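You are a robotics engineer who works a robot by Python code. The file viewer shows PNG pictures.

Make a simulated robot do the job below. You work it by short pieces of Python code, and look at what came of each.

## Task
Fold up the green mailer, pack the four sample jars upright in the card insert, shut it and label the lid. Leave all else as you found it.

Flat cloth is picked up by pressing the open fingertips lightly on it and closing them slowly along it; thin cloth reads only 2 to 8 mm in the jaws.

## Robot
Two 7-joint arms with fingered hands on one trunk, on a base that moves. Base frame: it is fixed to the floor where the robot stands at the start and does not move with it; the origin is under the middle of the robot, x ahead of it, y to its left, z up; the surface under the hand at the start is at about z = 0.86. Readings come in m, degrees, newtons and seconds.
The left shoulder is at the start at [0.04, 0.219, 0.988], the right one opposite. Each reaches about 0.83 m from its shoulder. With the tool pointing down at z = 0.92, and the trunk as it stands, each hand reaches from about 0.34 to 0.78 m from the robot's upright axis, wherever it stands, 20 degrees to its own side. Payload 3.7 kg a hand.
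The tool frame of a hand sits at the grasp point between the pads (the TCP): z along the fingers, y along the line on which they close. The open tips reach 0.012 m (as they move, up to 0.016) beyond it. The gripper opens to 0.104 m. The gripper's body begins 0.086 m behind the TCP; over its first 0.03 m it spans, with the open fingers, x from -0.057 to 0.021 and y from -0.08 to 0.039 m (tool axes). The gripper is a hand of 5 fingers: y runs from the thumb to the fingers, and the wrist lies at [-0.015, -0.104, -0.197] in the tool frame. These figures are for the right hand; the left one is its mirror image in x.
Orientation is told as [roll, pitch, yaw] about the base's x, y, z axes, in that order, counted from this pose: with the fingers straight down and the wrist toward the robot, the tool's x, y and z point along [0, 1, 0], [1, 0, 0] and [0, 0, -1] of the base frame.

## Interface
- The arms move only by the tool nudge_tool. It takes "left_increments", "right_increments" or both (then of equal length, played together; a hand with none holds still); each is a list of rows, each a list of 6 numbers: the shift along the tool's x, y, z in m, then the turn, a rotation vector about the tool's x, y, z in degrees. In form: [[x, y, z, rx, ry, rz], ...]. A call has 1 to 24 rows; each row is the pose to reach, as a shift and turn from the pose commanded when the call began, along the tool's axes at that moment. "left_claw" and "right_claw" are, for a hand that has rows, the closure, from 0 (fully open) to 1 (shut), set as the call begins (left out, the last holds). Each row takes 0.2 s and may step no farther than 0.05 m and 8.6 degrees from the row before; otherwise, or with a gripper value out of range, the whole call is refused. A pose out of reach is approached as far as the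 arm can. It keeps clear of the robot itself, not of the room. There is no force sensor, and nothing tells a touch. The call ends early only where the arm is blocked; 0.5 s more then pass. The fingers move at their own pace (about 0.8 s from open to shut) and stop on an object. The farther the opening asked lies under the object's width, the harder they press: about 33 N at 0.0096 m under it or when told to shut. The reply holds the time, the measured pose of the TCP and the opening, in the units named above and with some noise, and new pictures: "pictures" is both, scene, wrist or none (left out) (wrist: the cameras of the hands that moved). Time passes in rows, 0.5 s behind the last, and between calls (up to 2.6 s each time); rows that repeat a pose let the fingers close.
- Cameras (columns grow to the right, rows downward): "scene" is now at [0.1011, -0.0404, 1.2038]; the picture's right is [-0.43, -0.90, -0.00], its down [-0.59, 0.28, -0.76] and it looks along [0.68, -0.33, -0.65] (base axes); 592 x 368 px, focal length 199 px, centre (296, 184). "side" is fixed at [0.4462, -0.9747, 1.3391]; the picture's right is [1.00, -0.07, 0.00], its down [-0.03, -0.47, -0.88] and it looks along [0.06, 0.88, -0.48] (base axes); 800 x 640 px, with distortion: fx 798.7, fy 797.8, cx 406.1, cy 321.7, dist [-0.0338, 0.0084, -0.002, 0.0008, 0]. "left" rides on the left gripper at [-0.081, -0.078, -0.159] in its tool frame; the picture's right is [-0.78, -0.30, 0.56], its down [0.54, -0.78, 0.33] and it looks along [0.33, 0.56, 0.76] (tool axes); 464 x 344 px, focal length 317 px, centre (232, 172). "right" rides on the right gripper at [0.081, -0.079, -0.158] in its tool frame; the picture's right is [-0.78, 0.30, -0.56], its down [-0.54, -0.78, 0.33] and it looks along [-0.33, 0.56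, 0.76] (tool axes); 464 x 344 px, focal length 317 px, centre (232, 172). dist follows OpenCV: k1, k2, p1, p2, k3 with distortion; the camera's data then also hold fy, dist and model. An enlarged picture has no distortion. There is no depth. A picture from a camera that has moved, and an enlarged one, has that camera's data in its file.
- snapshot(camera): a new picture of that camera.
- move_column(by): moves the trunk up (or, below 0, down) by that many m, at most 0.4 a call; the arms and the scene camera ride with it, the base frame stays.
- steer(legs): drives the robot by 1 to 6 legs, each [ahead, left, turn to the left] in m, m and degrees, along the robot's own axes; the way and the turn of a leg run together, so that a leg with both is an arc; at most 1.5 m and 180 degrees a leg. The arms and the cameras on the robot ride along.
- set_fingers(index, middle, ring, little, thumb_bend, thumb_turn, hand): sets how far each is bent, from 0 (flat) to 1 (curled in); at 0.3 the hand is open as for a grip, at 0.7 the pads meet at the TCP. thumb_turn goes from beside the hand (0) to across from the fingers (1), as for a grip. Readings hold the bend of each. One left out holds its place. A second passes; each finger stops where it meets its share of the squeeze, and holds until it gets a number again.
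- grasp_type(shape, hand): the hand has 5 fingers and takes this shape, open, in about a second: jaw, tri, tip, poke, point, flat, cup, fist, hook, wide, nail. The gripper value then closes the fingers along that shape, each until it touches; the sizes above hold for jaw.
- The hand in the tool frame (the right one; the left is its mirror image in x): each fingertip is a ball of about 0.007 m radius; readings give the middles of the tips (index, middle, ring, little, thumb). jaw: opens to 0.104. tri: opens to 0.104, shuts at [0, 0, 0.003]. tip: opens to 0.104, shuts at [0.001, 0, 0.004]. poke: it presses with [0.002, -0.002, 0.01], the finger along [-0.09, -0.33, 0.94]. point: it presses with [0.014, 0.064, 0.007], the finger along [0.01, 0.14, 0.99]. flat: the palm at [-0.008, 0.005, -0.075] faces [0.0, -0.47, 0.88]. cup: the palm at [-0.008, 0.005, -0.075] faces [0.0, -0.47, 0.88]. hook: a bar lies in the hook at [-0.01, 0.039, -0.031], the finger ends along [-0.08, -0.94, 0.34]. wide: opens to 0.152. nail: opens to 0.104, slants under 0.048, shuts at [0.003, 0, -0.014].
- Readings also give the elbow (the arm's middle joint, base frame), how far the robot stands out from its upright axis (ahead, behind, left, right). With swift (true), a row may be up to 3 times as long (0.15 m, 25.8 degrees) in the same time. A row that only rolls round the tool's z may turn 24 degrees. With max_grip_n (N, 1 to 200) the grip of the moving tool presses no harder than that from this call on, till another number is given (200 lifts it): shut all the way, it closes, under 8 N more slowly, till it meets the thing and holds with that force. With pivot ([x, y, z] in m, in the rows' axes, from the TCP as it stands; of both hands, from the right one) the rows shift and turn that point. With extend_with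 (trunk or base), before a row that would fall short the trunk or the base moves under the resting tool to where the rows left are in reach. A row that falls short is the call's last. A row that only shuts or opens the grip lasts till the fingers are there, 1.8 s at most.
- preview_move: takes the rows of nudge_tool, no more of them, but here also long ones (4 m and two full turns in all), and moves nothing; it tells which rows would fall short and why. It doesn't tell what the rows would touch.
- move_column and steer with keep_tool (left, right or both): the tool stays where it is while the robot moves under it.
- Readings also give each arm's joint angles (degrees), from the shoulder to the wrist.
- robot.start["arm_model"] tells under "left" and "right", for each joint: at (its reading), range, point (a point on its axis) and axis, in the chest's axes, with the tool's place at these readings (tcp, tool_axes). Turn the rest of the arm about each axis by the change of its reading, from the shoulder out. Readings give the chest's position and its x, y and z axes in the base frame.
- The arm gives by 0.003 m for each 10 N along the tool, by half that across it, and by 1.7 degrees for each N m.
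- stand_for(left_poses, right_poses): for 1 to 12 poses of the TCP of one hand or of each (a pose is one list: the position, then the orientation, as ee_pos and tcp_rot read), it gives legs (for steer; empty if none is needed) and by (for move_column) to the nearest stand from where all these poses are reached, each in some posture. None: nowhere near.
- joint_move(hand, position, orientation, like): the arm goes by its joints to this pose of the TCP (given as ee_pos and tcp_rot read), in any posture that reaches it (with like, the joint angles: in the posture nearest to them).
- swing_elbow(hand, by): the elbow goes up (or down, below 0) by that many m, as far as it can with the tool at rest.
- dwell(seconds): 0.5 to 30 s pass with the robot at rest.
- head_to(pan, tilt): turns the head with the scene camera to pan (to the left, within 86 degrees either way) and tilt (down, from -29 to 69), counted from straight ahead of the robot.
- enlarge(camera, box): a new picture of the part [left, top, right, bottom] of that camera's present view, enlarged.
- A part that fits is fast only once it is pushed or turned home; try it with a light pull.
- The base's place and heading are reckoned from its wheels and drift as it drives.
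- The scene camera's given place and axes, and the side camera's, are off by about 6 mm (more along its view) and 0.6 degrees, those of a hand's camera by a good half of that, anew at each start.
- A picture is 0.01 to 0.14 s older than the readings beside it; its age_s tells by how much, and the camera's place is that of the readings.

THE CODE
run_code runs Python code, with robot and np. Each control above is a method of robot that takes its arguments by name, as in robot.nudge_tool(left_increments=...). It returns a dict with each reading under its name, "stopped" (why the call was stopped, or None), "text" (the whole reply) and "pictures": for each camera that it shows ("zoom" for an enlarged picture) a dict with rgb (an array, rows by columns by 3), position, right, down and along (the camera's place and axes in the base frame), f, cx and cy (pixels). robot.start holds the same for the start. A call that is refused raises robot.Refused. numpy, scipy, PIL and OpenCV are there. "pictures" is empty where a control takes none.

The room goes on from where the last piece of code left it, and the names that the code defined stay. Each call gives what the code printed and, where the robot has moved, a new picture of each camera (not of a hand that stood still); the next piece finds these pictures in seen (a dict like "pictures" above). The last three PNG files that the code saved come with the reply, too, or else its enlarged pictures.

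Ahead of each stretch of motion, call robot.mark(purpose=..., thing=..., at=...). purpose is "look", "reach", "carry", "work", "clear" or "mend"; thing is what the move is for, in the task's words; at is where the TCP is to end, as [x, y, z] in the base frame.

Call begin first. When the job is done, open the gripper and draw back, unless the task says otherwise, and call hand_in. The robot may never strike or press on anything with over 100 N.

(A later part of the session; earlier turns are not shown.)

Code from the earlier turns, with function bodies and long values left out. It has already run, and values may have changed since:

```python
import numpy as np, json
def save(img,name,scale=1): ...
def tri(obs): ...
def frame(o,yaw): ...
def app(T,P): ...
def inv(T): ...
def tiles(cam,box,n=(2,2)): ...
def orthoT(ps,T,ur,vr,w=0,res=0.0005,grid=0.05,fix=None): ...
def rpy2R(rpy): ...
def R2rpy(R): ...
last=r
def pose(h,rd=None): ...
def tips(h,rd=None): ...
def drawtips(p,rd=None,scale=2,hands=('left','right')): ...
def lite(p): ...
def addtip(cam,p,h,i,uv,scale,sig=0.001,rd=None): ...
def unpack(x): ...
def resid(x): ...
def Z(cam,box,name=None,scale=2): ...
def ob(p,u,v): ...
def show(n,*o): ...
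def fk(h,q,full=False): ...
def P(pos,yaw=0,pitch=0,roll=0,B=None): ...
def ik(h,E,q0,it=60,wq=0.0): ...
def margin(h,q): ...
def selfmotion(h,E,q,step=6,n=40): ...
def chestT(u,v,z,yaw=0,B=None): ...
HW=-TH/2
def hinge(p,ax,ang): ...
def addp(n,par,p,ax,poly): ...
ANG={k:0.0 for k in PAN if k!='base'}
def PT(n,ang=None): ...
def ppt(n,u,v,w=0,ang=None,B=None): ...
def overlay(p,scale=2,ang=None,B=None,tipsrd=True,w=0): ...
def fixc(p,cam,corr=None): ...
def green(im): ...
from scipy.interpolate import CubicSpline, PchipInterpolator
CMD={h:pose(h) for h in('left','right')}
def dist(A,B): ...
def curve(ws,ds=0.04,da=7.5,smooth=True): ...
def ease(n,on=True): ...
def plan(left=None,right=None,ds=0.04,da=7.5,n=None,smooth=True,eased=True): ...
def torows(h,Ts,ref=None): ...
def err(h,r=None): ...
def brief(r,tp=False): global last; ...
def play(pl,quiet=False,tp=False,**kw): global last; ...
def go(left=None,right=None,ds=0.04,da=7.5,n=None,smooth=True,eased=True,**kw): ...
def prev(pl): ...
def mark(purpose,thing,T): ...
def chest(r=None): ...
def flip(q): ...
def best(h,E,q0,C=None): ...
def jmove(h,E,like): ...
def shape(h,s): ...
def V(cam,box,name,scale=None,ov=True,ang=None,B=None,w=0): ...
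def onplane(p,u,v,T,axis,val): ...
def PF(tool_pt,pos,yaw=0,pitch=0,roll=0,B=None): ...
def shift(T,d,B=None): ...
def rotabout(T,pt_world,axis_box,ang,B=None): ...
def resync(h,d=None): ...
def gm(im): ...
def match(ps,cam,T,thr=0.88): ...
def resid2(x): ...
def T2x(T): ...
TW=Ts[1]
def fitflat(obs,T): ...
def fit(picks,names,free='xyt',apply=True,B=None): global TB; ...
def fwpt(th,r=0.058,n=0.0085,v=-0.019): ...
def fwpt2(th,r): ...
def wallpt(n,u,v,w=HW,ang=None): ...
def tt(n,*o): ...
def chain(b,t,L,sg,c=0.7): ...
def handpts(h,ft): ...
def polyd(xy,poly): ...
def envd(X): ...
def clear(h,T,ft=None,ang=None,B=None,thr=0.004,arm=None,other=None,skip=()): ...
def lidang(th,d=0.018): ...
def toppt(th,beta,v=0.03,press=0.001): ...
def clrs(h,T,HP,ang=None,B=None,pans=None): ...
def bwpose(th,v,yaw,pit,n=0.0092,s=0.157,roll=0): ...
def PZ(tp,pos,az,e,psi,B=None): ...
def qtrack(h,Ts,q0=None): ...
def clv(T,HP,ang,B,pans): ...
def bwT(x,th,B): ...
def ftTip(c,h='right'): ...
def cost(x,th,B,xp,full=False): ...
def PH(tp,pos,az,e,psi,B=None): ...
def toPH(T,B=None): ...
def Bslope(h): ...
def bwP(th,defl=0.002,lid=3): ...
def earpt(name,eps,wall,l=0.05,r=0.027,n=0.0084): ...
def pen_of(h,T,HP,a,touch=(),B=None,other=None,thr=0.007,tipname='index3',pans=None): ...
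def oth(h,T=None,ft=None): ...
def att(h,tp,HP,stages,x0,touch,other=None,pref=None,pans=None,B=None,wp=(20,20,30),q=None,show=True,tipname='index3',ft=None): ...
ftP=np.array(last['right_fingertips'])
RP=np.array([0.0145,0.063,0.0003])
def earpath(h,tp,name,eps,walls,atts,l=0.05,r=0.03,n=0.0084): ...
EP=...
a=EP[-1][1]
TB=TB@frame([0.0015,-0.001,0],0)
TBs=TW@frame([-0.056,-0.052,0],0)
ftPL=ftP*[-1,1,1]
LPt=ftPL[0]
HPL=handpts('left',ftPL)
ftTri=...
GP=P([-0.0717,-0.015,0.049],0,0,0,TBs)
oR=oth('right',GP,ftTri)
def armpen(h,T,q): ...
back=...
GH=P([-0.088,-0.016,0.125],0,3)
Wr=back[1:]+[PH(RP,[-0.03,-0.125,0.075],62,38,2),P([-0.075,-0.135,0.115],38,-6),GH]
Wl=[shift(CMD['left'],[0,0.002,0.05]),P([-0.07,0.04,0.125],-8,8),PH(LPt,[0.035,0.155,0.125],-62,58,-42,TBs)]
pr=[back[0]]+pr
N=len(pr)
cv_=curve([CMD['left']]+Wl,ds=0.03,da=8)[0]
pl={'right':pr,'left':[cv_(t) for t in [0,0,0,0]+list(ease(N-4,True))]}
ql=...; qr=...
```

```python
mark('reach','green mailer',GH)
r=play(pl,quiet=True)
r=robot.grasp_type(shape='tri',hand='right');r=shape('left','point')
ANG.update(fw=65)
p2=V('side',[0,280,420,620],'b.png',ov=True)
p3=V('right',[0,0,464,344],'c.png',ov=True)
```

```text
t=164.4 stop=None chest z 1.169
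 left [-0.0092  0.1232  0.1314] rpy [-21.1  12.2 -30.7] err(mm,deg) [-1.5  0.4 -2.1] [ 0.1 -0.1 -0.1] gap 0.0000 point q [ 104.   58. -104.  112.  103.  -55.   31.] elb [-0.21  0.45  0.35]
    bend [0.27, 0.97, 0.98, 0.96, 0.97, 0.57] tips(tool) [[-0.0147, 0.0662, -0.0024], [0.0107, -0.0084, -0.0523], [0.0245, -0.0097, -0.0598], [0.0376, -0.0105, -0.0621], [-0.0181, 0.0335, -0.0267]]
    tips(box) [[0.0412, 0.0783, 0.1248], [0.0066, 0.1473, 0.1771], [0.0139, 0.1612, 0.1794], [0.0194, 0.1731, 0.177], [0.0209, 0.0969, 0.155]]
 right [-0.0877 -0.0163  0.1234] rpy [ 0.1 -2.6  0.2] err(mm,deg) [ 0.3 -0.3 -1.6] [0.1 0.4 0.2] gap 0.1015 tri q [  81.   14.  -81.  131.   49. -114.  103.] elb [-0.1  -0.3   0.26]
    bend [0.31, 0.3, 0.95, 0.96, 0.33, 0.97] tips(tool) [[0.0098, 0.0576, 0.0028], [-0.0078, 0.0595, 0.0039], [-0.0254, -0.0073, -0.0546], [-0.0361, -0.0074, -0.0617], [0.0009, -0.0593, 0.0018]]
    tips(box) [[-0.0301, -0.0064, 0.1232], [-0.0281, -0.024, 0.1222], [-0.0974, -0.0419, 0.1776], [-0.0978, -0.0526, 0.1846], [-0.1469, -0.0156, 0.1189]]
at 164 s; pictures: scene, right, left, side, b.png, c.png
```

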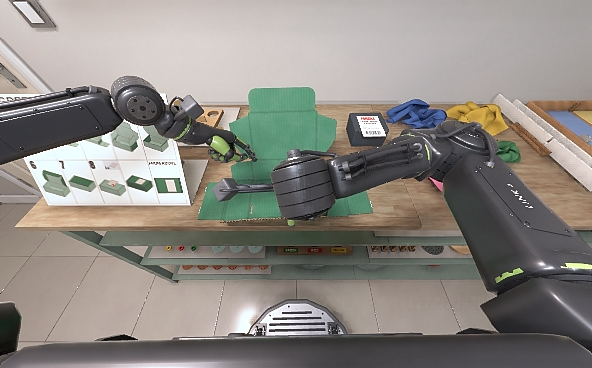

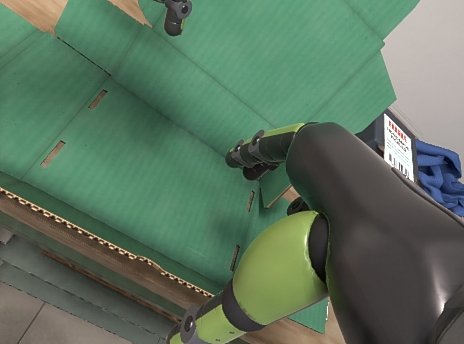

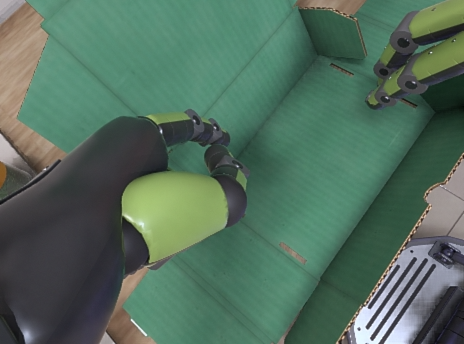

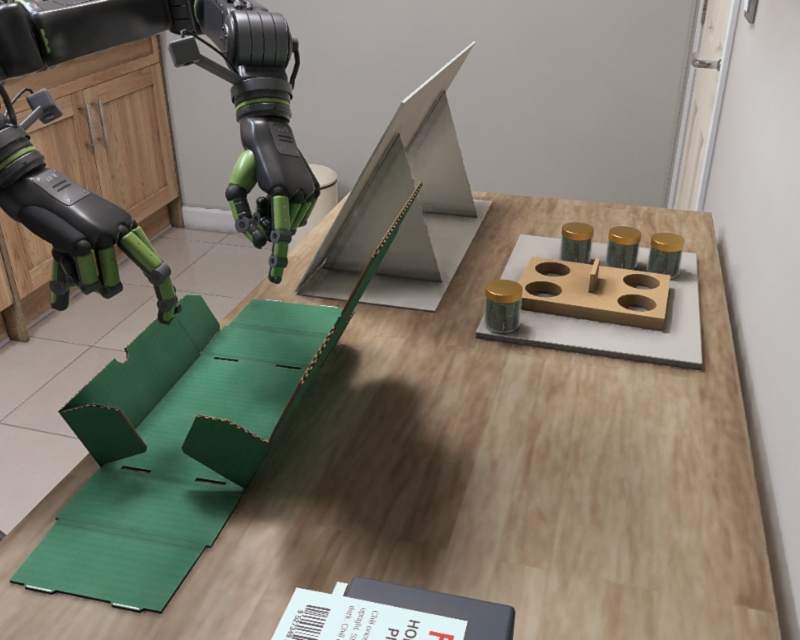

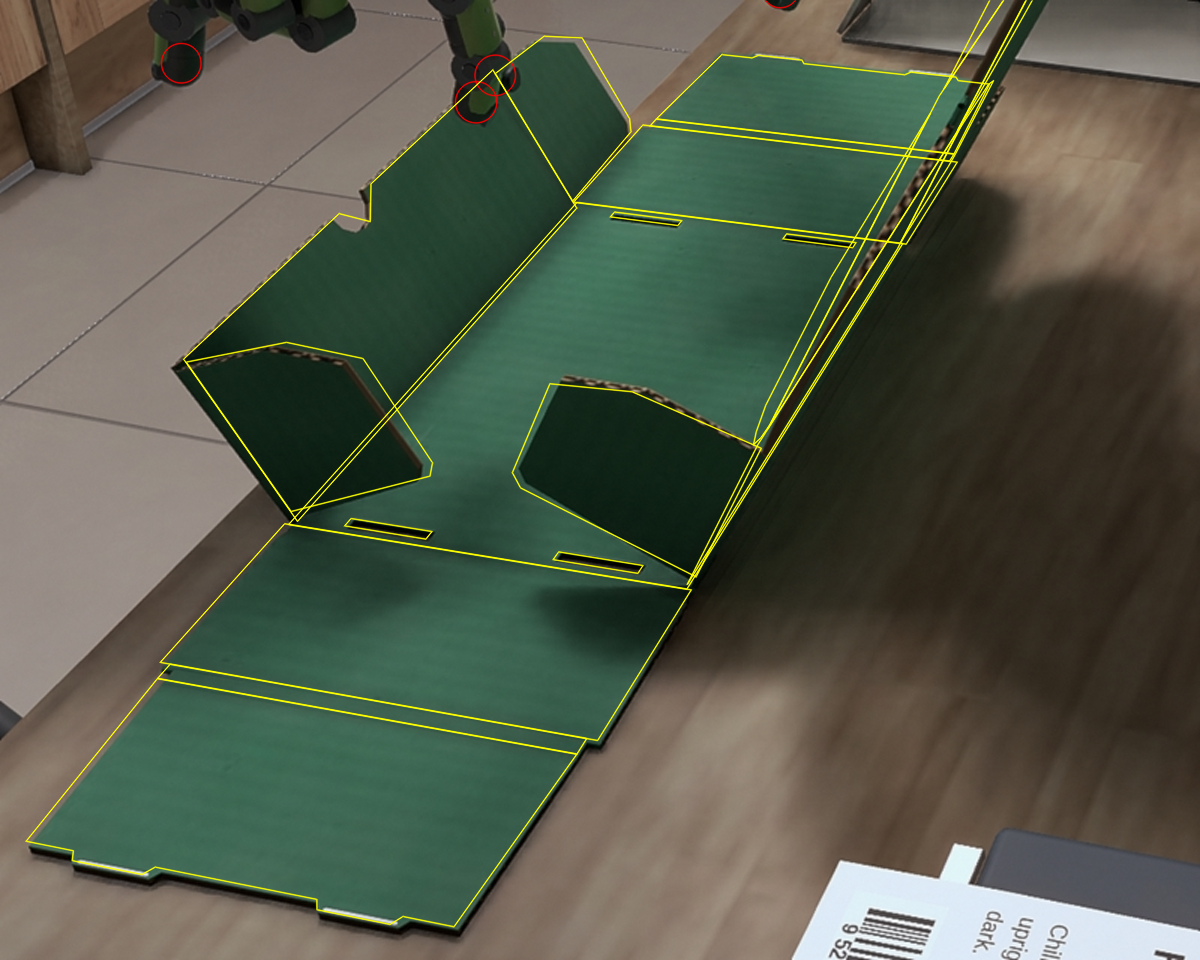

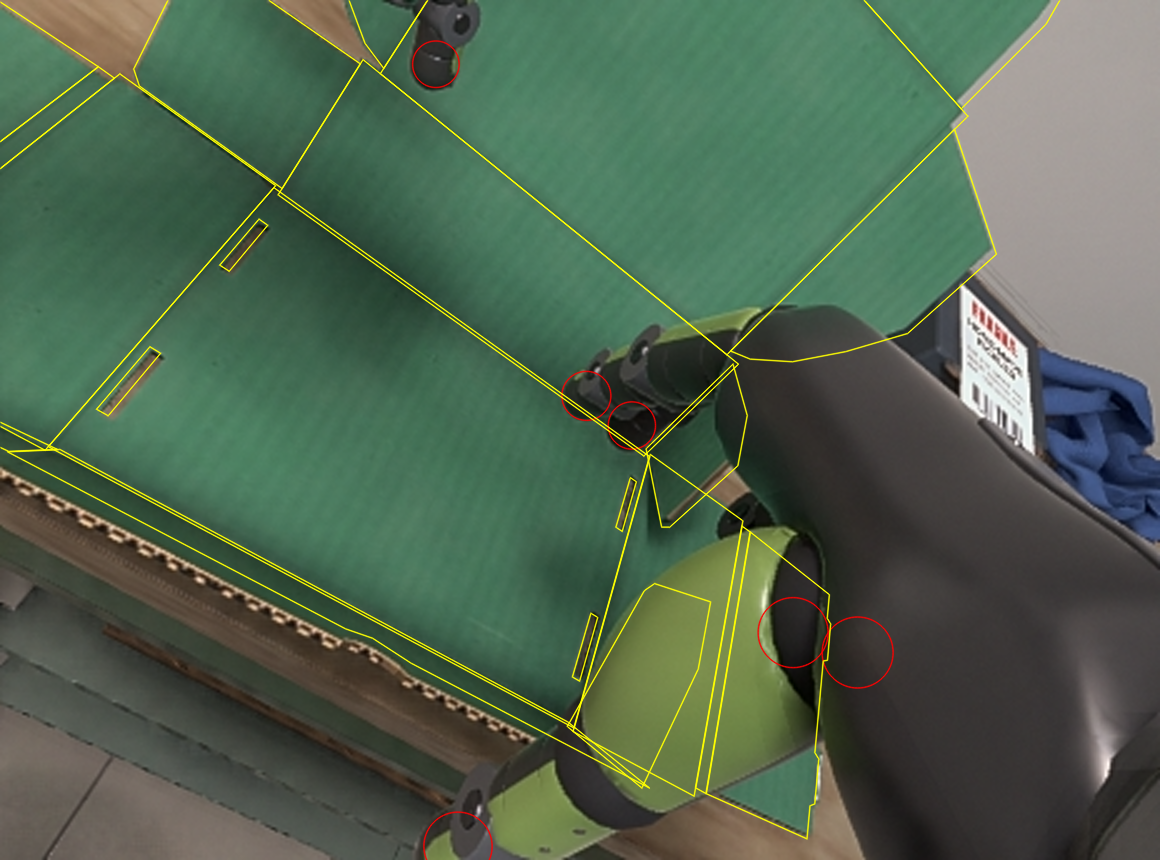

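```python
ANG.update(fw=62,feR=87,bw=63)
TT=np.array([0.0,-0.001,0.003])
def fwP(th,r=0.046,v=-0.018,pitch=8,dz=0,B=None,yaw=0):
    t=np.radians(th);return PF(TT,[-0.0717-r*np.cos(t),v,HW+r*np.sin(t)+dz],yaw,pitch,0,B)
resync('right',[0,0,-1.2])
G=fwP(71)
mark('reach','green mailer',G)
r=go(right=[shift(G,[-0.004,0,0.035]),G],ds=0.025,right_claw=0.3,quiet=True)
r=play({'right':[G]},right_claw=1.0,max_grip_n=15,tp=True)
p2=V('side',[0,280,420,620],'b.png',ov=True,ang={'fw':71})
```

```text
t=169.3 stop=None chest z 1.169
 left [-0.0088  0.1234  0.1315] rpy [-21.   12.2 -30.7] err(mm,deg) [-1.1  0.5 -2. ] [ 0.2 -0.1 -0.1] gap 0.0961 point q [ 104.   58. -104.  112.  103.  -55.   30.] elb [-0.21  0.45  0.35]
    bend [0.29, 1.0, 1.0, 1.0, 0.99, 0.87] tips(tool) [[-0.0134, 0.0627, -0.0003], [0.01, -0.0074, -0.0571], [0.0246, -0.0102, -0.0627], [0.0368, -0.01, -0.0664], [-0.0186, 0.031, -0.0258]]
    tips(box) [[0.0385, 0.0808, 0.1232], [0.0092, 0.1473, 0.1817], [0.0149, 0.1621, 0.1822], [0.0214, 0.1731, 0.1813], [0.0187, 0.0976, 0.155]]
 right [-0.0841 -0.0199  0.0464] rpy [ 0.2 -7.9  0.2] err(mm,deg) [ 2.  -1.9  1.2] [0.2 0.1 0.2] gap 0.0001 tri q [  84.   14. -104.  131.   36. -104.  116.] elb [-0.1  -0.3   0.27]
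    bend [0.7, 0.71, 0.96, 0.97, 0.67, 1.0] tips(tool) [[0.0095, 0.0025, 0.004], [-0.0091, 0.0033, 0.0035], [-0.0254, -0.0073, -0.0567], [-0.0357, -0.0086, -0.0631], [-0.0005, -0.0107, 0.0026]]
    tips(box) [[-0.0811, -0.0104, 0.0428], [-0.0803, -0.029, 0.0433], [-0.099, -0.0456, 0.1015], [-0.1012, -0.0559, 0.1076], [-0.0943, -0.0204, 0.0423]]
at 169 s; pictures: scene, right, left, side, b.png
```

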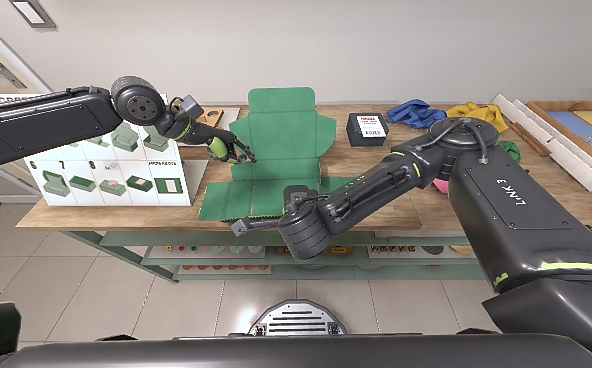

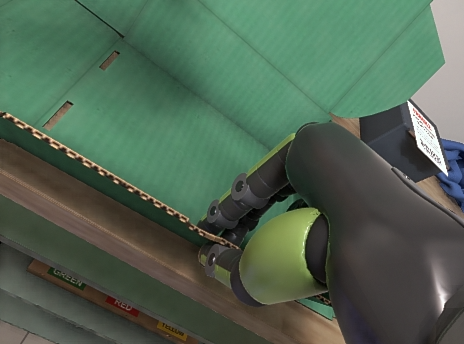

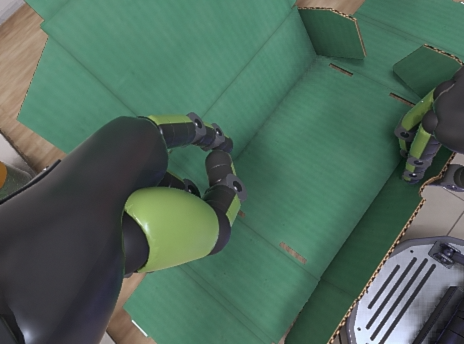

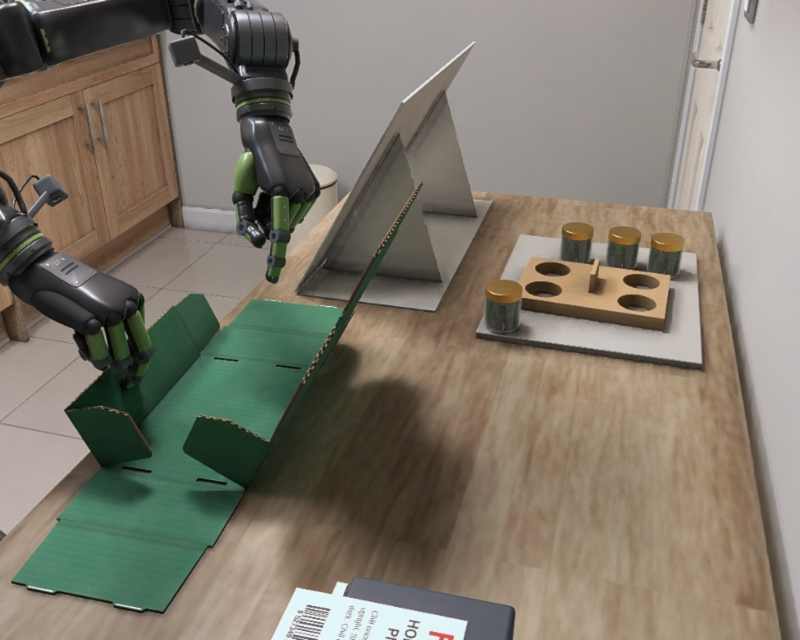

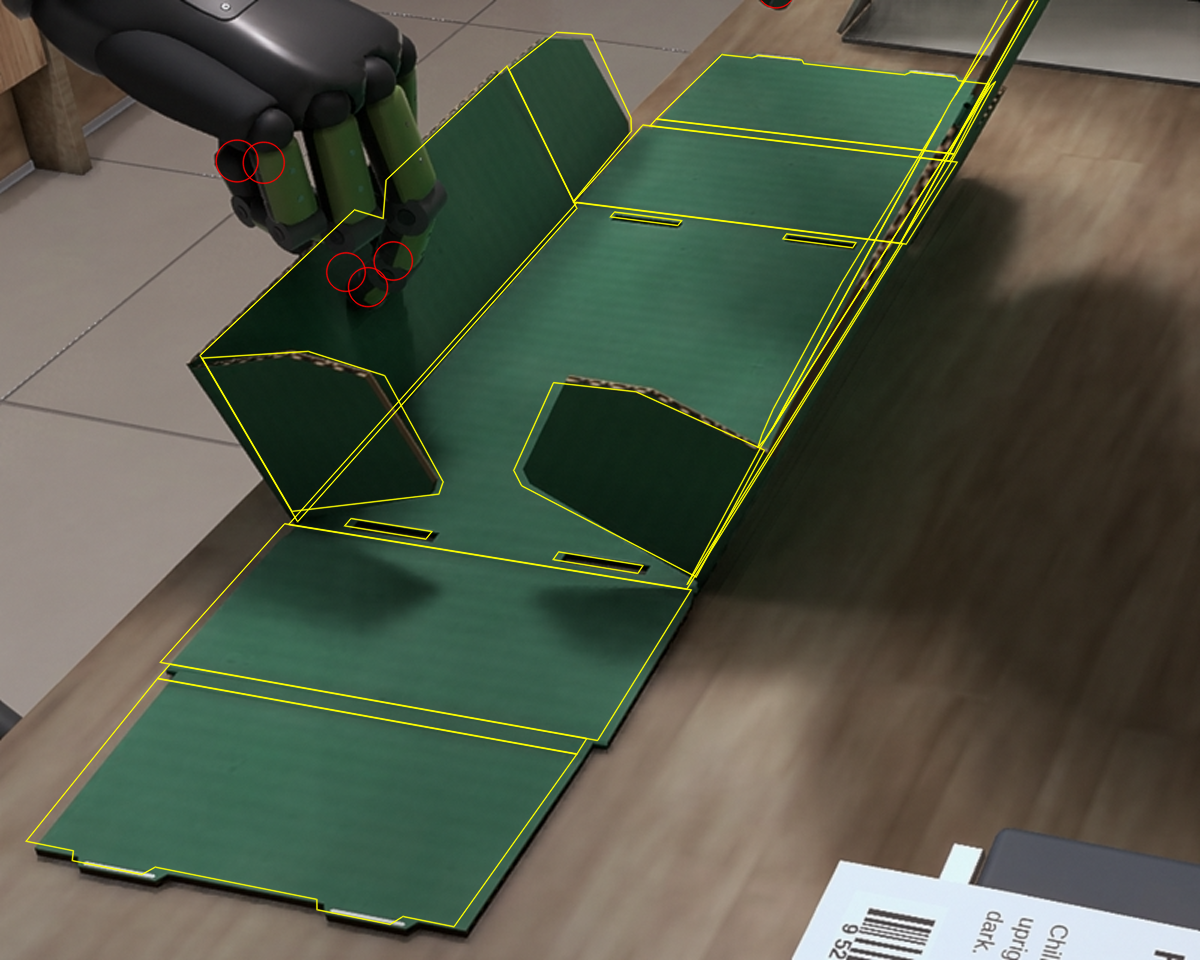

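```python
TB=TB@frame([0.002,0,0],0.3)
rel=inv(TB)@CMD['right']
def up(T,d): return shift(T,[0,0,d])
mid=TW@frame([-0.056,-0.015,0],0.7)
G2=TBs@rel
G3=shift(TBs@hinge([-0.0717,0,HW],(0,1,0),6)@rel,[0,0,-0.005]);G3[:3,:3]=G2[:3,:3]
mark('carry','green mailer',G3)
r=go(right=[up(CMD['right'],0.003),up(mid@rel,0.004),up(G2,0.002),up(G2,-0.002),G3],ds=0.02,quiet=True)
TB=TBs.copy();brief(r,True)
p2=V('side',[0,300,420,640],'b.png',ov=True,ang={'fw':73})
p3=V('left',[0,0,464,344],'c.png',ov=True,ang={'fw':73})
```

```text
t=171.2 stop=None chest z 1.174
 left [-0.0154  0.1981  0.132 ] rpy [-21.   12.1 -29.5] err(mm,deg) [-2.5  0.5 -1.5] [ 0.2 -0.2 -0.2] gap 0.0961 point q [ 104.   58. -104.  112.  102.  -55.   30.] elb [-0.22  0.53  0.35]
    bend [0.29, 1.0, 1.0, 1.0, 0.99, 0.87] tips(tool) [[-0.0134, 0.0627, -0.0003], [0.01, -0.0074, -0.0571], [0.0246, -0.0102, -0.0627], [0.0368, -0.01, -0.0664], [-0.0186, 0.031, -0.0258]]
    tips(box) [[0.0328, 0.1566, 0.1238], [0.002, 0.2225, 0.1822], [0.0073, 0.2374, 0.1827], [0.0136, 0.2485, 0.1818], [0.0126, 0.173, 0.1556]]
 right [-0.0828 -0.017   0.0462] rpy [ 0.3 -8.2  0. ] err(mm,deg) [0.4 0.5 4.5] [ 0.3 -0.2  0.3] gap 0.0001 tri q [  85.   28. -108.  140.   30.  -99.  114.] elb [-0.12 -0.31  0.28]
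    bend [0.71, 0.71, 1.0, 1.0, 0.68, 1.0] tips(tool) [[0.0081, 0.0016, 0.0041], [-0.0091, 0.0033, 0.0035], [-0.0251, -0.0057, -0.0653], [-0.0373, -0.005, -0.0712], [-0.0009, -0.0111, 0.0024]]
    tips(box) [[-0.0806, -0.0089, 0.0424], [-0.079, -0.0261, 0.0432], [-0.0977, -0.0425, 0.1099], [-0.0979, -0.0547, 0.1158], [-0.0934, -0.0179, 0.0422]]
at 171 s; pictures: scene, right, side, b.png, c.png
```

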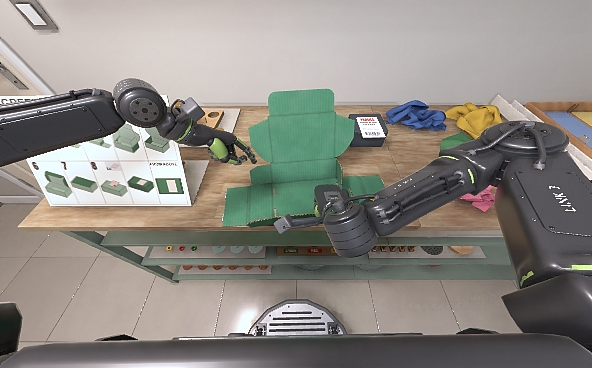

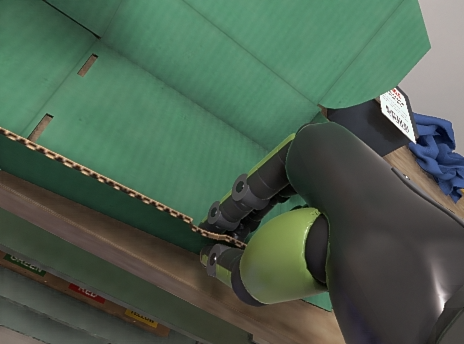

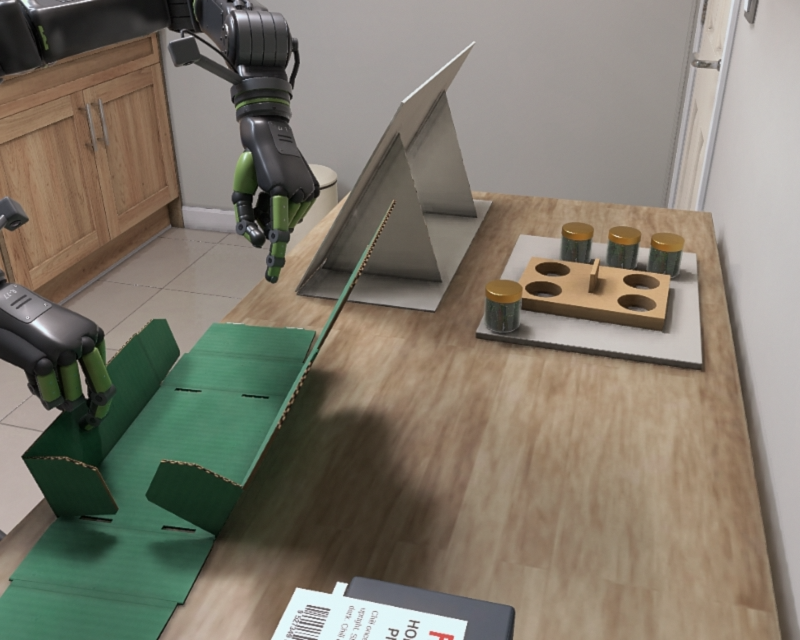

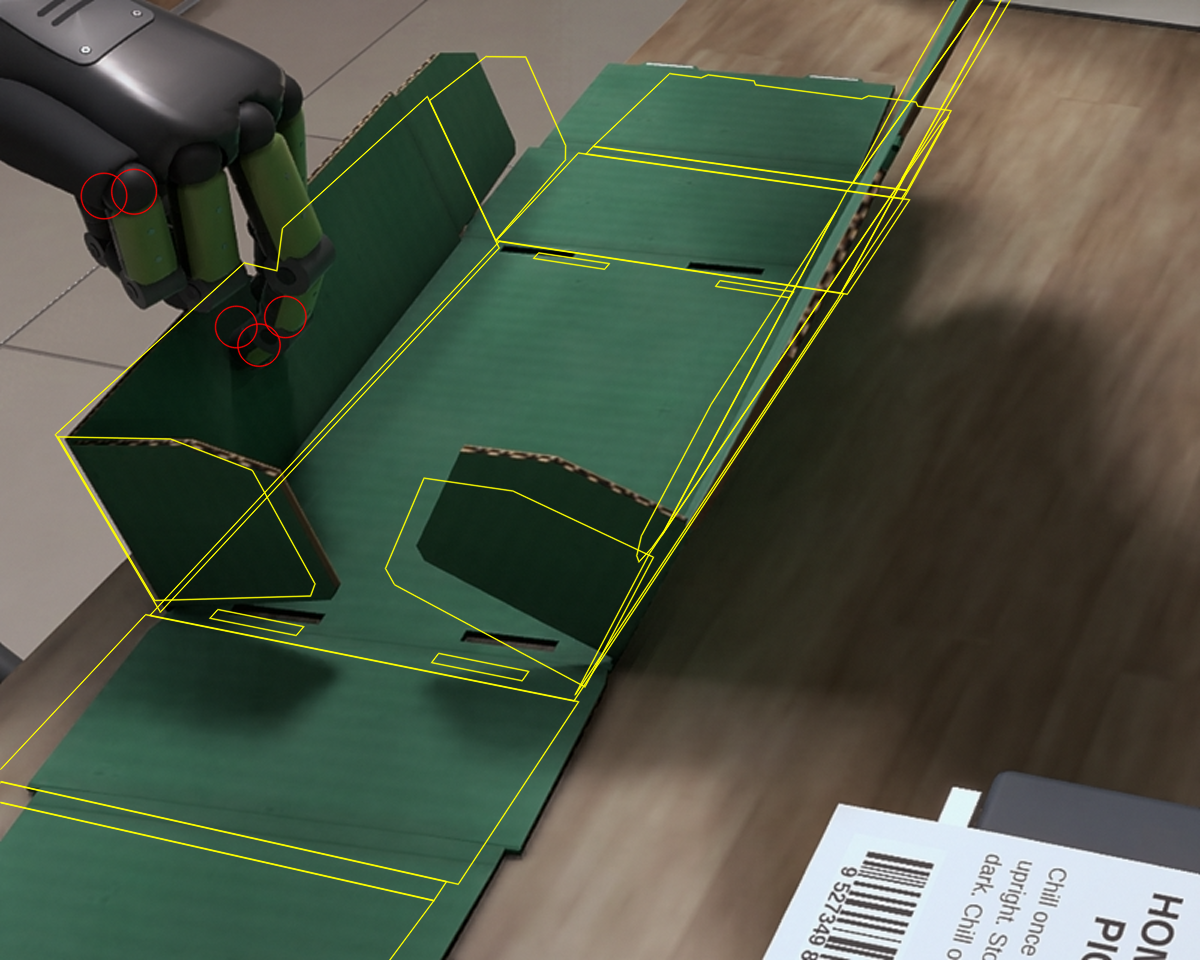

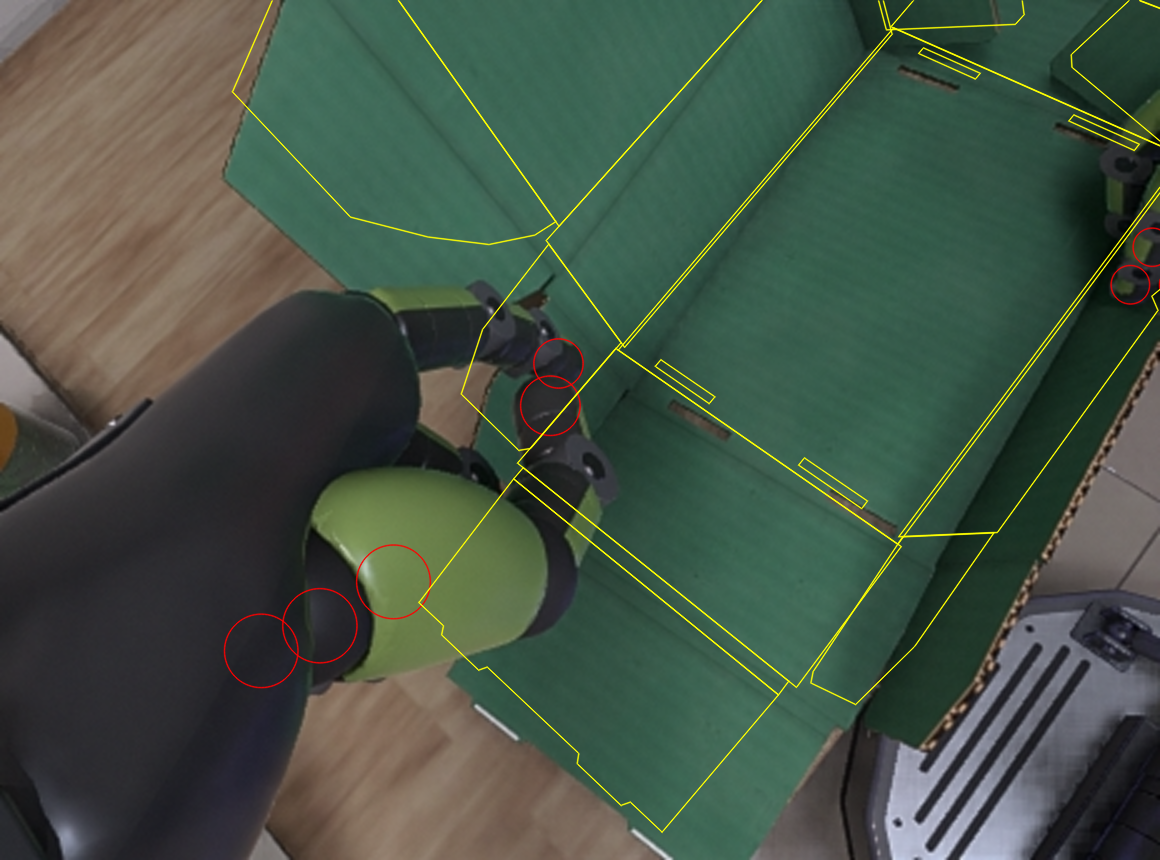

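```python
pk=[(p2,510,640,'base',0.038,-0.1021,0),(p2,726,267,'base',0.038,0.1021,0),(p2,539,251,'base',-0.038,0.1021,0),(p2,610,64,'iwL',-0.0659,0.2493,0),(p2,521,851,'swR',0.0732,-0.1768,0),(p2,527,148,'swL',-0.0732,0.1768,0),
(p3,700,420,'base',0.038,0.1021,0),(p3,928,78,'base',0.038,-0.1021,0),(p3,448,675,'iwL',0.0659,0.2493,0),(p3,224,177,'lfL',0.2022,0.1561,0),(p2,66,443,'fw',-0.1397,-0.1051,-0.0014),(p2,686,519,'bw',0.1399,-0.1051,-0.0014),(p2,474,53,'feL',-0.1217,0.1726,-0.0014),(p3,927,748,'feL',-0.1217,0.1726,-0.0014)]
fit(pk,['fw','bw','feL'])
save(overlay(p2,1.5),'b.png');save(overlay(p3,2.5),'c.png')
print(np.round(app(inv(TW),ppt('iwL',-0.0659,0.2493)),4),np.round(app(inv(TW),ppt('swL',-0.0732,0.1768)),4))
brief(last,True)
```

```text
base {'x': np.float64(-0.0061), 'y': np.float64(0.0073), 't': np.float64(5.4359)} in TW [-0.0621 -0.0447  5.4359] {'fw': 74.2, 'bw': 62.6, 'feL': -3.4} res mm [-0.2  0.5 -0.   0.5 -0.5 -0.  -0.6  0.5 -0.2 -0.7  0.6 -0.8 -0.4 -0.8  0.1 -0.6 -0.1 -0.9 41.4 36.4 -0.1 -1.5  1.9 -0.1 -0.7 -0.2 -1.3  0.4]
[-0.1513  0.1972  0.    ] [-0.1517  0.1244  0.    ]
t=171.2 stop=None chest z 1.174
 left [0.0088 0.1908 0.132 ] rpy [-21.   12.1 -34.9] err(mm,deg) [-2.5  0.8 -1.5] [ 0.1 -0.2 -0.2] gap 0.0961 point q [ 104.   58. -104.  112.  102.  -55.   30.] elb [-0.16  0.54  0.35]
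    bend [0.29, 1.0, 1.0, 1.0, 0.99, 0.87] tips(tool) [[-0.0134, 0.0627, -0.0003], [0.01, -0.0074, -0.0571], [0.0246, -0.0102, -0.0627], [0.0368, -0.01, -0.0664], [-0.0186, 0.031, -0.0258]]
    tips(box) [[0.0528, 0.145, 0.1238], [0.0285, 0.2134, 0.1822], [0.0352, 0.2278, 0.1827], [0.0424, 0.2382, 0.1818], [0.0343, 0.1631, 0.1556]]
 right [-0.0787 -0.017   0.0462] rpy [ 0.3 -8.2 -5.4] err(mm,deg) [0.5 0.5 4.5] [ 0.3 -0.2  0.3] gap 0.0001 tri q [  85.   28. -108.  140.   30.  -99.  114.] elb [-0.14 -0.3   0.28]
    bend [0.71, 0.71, 1.0, 1.0, 0.68, 1.0] tips(tool) [[0.0081, 0.0016, 0.0041], [-0.0091, 0.0033, 0.0035], [-0.0251, -0.0057, -0.0653], [-0.0373, -0.005, -0.0712], [-0.0009, -0.0111, 0.0024]]
    tips(box) [[-0.0758, -0.0091, 0.0424], [-0.0758, -0.0264, 0.0432], [-0.096, -0.0409, 0.1099], [-0.0973, -0.053, 0.1158], [-0.0894, -0.0168, 0.0422]]
at 171 s; pictures: b.png, c.png
```

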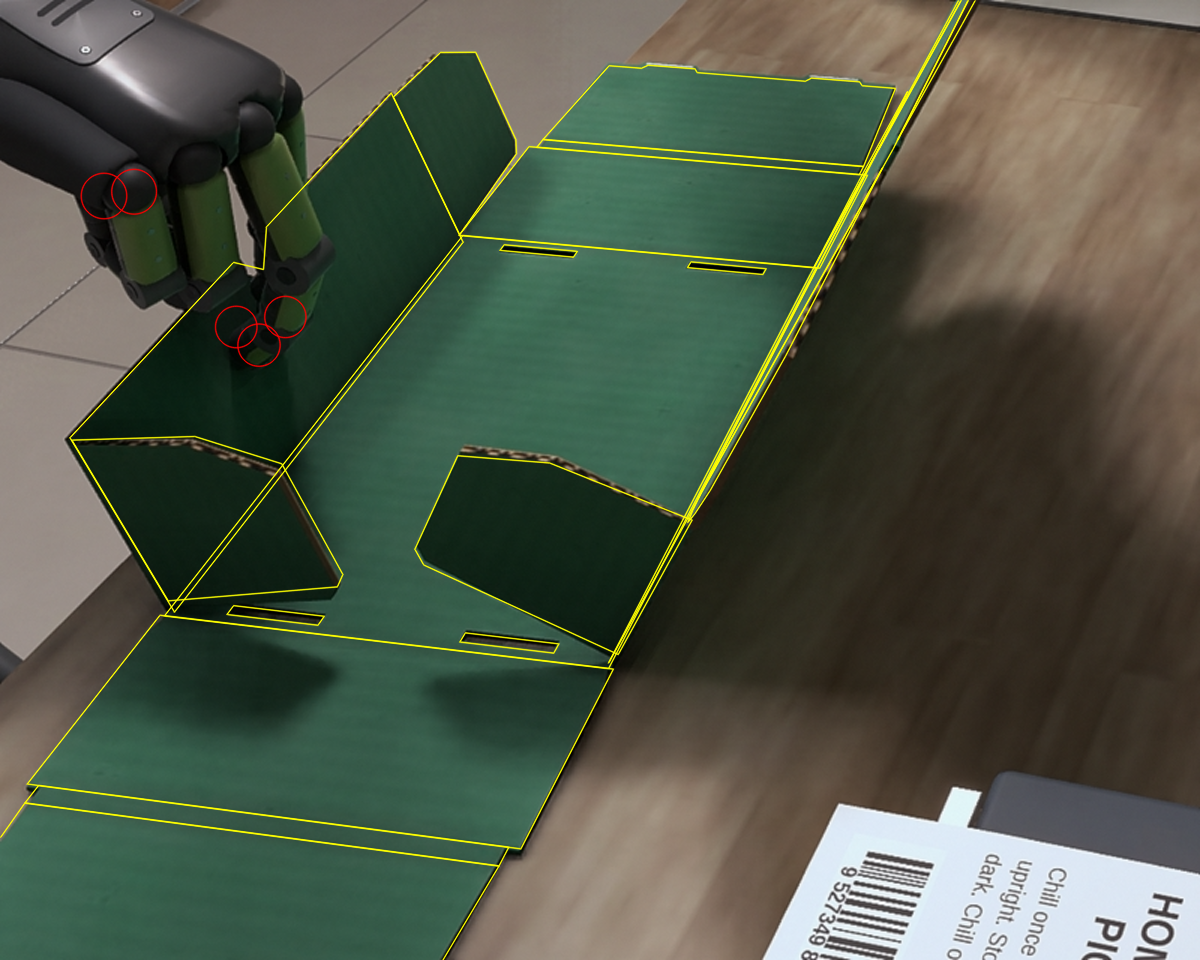

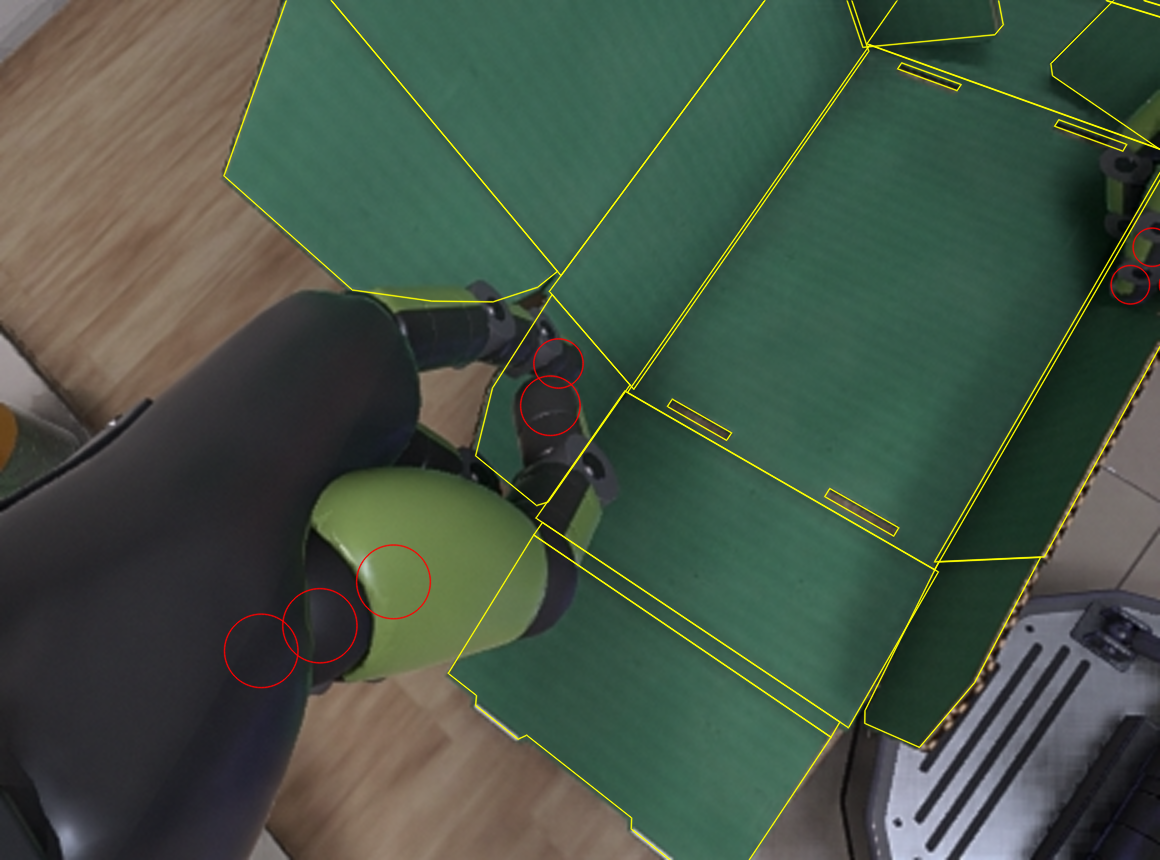

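```python
ftPL=np.array(last['left_fingertips']);LPt=np.array([-0.014,0.063,0.0]);ftPL[0]=LPt;HPL=handpts('left',ftPL);oR=oth('right')
print(toPH(CMD['left']))
st=[earpt('beL',e,w,l,r) for e,w,l,r in [(-10,63,0.064,0.04),(0,66,0.06,0.04),(30,74,0.054,0.036),(60,75,0.05,0.032),(90,75,0.05,0.03),(120,72,0.05,0.028),(160,64,0.05,0.028)]]
pref=[-75,52,-45]
xs=att('left',LPt,HPL,st,pref,('beL',),oR,pref=np.array(pref),pans=['bw','lid','beL','lfL','swL','iwL','feL','fw','base'],ft=ftPL,wp=(14,15,25))
```

```text
[-67.4  58.  -42. ]
{'beL': -10, 'bw': 63} [0.107 0.167 0.025] [-69.  56. -60.] [  90.   55. -107.   97.  106.  -43.   29.]  beL:index2-0,index3-2
{'beL': 0, 'bw': 66} [0.096 0.165 0.032] [-75.  57. -61.] [  91.   55. -106.   96.  109.  -47.   23.]  beL:index2+0,index3-1
{'beL': 30, 'bw': 74} [0.063 0.156 0.039] [-75.  55. -57.] [  92.   58. -107.  105.  106.  -45.   25.]  beL:index2+4,index3-0
{'beL': 60, 'bw': 75} [0.042 0.137 0.04 ] [-75.  54. -54.] [  92.   58. -107.  110.  101.  -42.   28.]  beL:index3-0
{'beL': 90, 'bw': 75} [0.031 0.113 0.041] [-75.  54. -52.] [  92.   56. -108.  112.   97.  -40.   32.]  beL:index3-0
{'beL': 120, 'bw': 72} [0.035 0.087 0.04 ] [-75.  53. -50.] [  92.   51. -108.  111.   95.  -39.   35.]  beL:index3+0
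{'beL': 160, 'bw': 64} [0.062 0.061 0.035] [-75.  53. -49.] [  90.   45. -107.  103.   97.  -38.   32.]  beL:index2+4,index3+0
at 171 s; pictures: none, as the robot has not moved
```

```python
resync('left',[-1.5,0.5,-1])
ent=[PH(LPt,[0.085,0.178,0.085],-70,57,-52),PH(LPt,[0.108,0.186,0.048],-72,56,-59),PH(LPt,[0.110,0.174,0.030],-73,56,-60)]
pe=plan(left=ent,ds=0.022,eased=False)['left']
for T,(q,e) in zip(pe,qtrack('left',pe)): print(np.round(app(inv(TB)@T,LPt),3),np.round(q),clear('left',T,ftPL,arm=q,thr=0.005))
ATB=[(0,-75,57,-60),(60,-75,54,-54),(120,-75,53,-50),(165,-73,52,-47)]
EP=earpath('left',LPt,'beL',[-2,12,30,50,70,90,110,128,143,154,161],[(-2,63),(12,69),(30,74),(100,75),(130,71),(160,63)],ATB,l=[(-2,0.060),(30,0.053),(60,0.05)],r=[(0,0.038),(60,0.031),(120,0.028)])
pl={'left':pe+[T for T,a in EP]}
print(np.round([dist(a,b) for a,b in zip([CMD['left']]+pl['left'][:-1],pl['left'])],3).T)
prev(pl)
```

```text
[0.065 0.16  0.111] [ 102.   59. -104.  108.  104.  -54.   28.] 
[0.076 0.172 0.097] [ 100.   59. -104.  105.  106.  -53.   25.] 
[0.087 0.179 0.082] [  97.   59. -105.  102.  108.  -52.   24.] 
[0.1   0.184 0.064] [  95.   58. -105.   98.  109.  -50.   22.] 
[0.108 0.186 0.047] [  92.   57. -105.   95.  111.  -49.   20.] card:flange+9
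[0.11  0.174 0.03 ] [  90.   54. -106.   94.  111.  -47.   21.] card:flange+10,wrist+12
[[0.021 0.02  0.019 0.021 0.019 0.02  0.013 0.017 0.019 0.017 0.016 0.017 0.017 0.016 0.015 0.011 0.007]
 [2.862 2.862 2.812 2.615 2.417 0.539 2.236 1.571 2.171 2.083 1.68  1.378 1.283 1.157 0.72  0.517 0.34 ]]
17 rows; every row is in reach
left fingertips at the last pose, as now bent (base frame): [[0.353, -0.298, 0.898], [0.349, -0.219, 0.949], [0.36, -0.207, 0.948], [0.369, -0.198, 0.946], [0.342, -0.271, 0.928]]
at 171 s; pictures: scene, side
```

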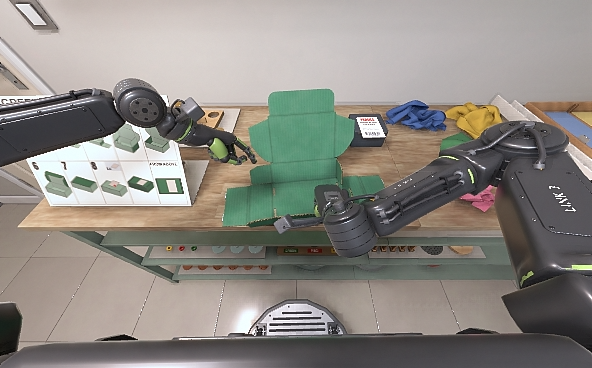

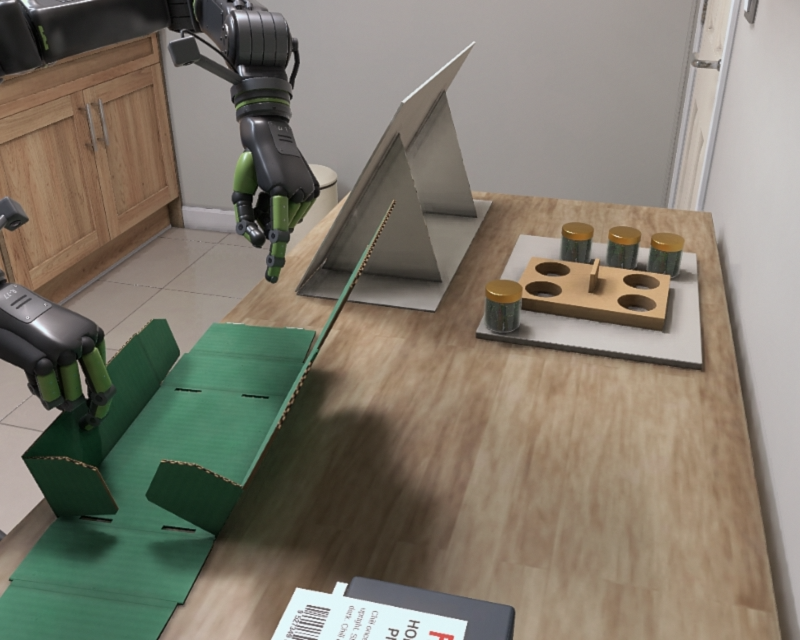

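```python
def cardclr(h,T,HP,q):
    X=app(T,HP[0]);pts=app(chest(),fk(h,q,True)[1]);t=np.linspace(0,1,15)[:,None]
    return round(1000*min((envd(X)['card']-HP[1]).min(),(envd(pts[3]+(pts[5]-pts[3])*t)['card']-0.05).min()))
ent=[PH(LPt,[0.085,0.175,0.085],-67,62,-52),PH(LPt,[0.108,0.183,0.048],-67,65,-60),PH(LPt,[0.111,0.173,0.030],-68,64,-62)]
pe=plan(left=ent,ds=0.022,eased=False)['left']
ATB=[(0,-71,62,-62),(60,-73,57,-55),(120,-74,53,-50),(165,-73,52,-47)]
EP=earpath('left',LPt,'beL',[-2,12,30,50,70,90,110,128,143,154,161],[(-2,63),(12,69),(30,74),(100,75),(130,71),(160,63)],ATB,l=[(-2,0.060),(30,0.053),(60,0.05)],r=[(0,0.038),(60,0.031),(120,0.028)])
pl={'left':pe+[T for T,a in EP]}
for T,a,(q,e) in zip(pl['left'],[{}]*len(pe)+[a for T,a in EP],qtrack('left',pl['left'])): print(np.round(app(inv(TB)@T,LPt),3),cardclr('left',T,HPL,q),clear('left',T,ftPL,ang=a,arm=q,thr=0.004,other=('right',pose('right'),None)))
```

```text
[0.068 0.162 0.108] 67 
[0.082 0.173 0.089] 51 
[0.096 0.179 0.069] 43 
[0.108 0.183 0.048] 37 
[0.111 0.173 0.03 ] 30 
[0.098 0.165 0.028] 33 beL:index2-2,index3-2
[0.081 0.163 0.034] 47 beL:index2-0,index3-0
[0.063 0.155 0.037] 62 beL:index2+3,index3-0
[0.048 0.144 0.039] 74 beL:index3-0
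[0.037 0.13  0.04 ] 83 beL:index3-0
[0.031 0.113 0.04 ] 90 beL:index3-0
[0.032 0.096 0.04 ] 92 beL:index3-0
[0.038 0.081 0.039] 93 beL:index3-0
[0.048 0.07  0.039] 90 beL:index3+0
[0.057 0.064 0.037] 86 beL:index3-0
[0.063 0.061 0.035] 84 beL:index3+0
at 171 s; pictures: none, as the robot has not moved
```

```python
mark('work','green mailer',pl['left'][-1])
r=play(pl,tp=True)
a=EP[-1][1]
p1=V('scene',[230,140,380,240],'a.png',ov=True,ang=a)
p3=V('right',[0,0,300,220],'c.png',ov=True,ang=a)
```

```text
t=175.7 stop=None chest z 1.172
 left [0.0223 0.1101 0.0382] rpy [-27.2   9.1 -37.1] err(mm,deg) [2.3 1.4 0.2] [0.1 0.1 0.2] gap 0.0961 point q [  89.   46. -106.  104.   95.  -38.   34.] elb [-0.11  0.49  0.3 ]
    bend [0.29, 1.0, 1.0, 1.0, 0.99, 0.87] tips(tool) [[-0.013, 0.0626, 0.0007], [0.01, -0.0074, -0.0571], [0.0246, -0.0102, -0.0627], [0.0368, -0.01, -0.0664], [-0.0186, 0.031, -0.0258]]
    tips(box) [[0.0651, 0.0628, 0.0335], [0.0435, 0.138, 0.085], [0.0504, 0.1522, 0.0838], [0.0579, 0.1623, 0.0815], [0.0478, 0.0848, 0.0643]]
 right [-0.0777 -0.0177  0.046 ] rpy [ 0.3 -8.2 -5.5] err(mm,deg) [ 1.5 -0.2  4.3] [ 0.3 -0.2  0.2] gap 0.0001 tri q [  85.   28. -108.  140.   31. -100.  114.] elb [-0.14 -0.3   0.28]
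    bend [0.7, 0.71, 1.0, 1.0, 0.66, 1.0] tips(tool) [[0.0088, 0.0013, 0.0044], [-0.0077, 0.0025, 0.0031], [-0.0251, -0.0057, -0.0653], [-0.0373, -0.005, -0.0712], [-0.0001, -0.0121, 0.0022]]
    tips(box) [[-0.0749, -0.0091, 0.0419], [-0.0755, -0.0256, 0.0432], [-0.095, -0.0415, 0.1097], [-0.0963, -0.0537, 0.1156], [-0.0893, -0.0166, 0.0421]]
at 176 s; pictures: scene, left, side, a.png, c.png
```

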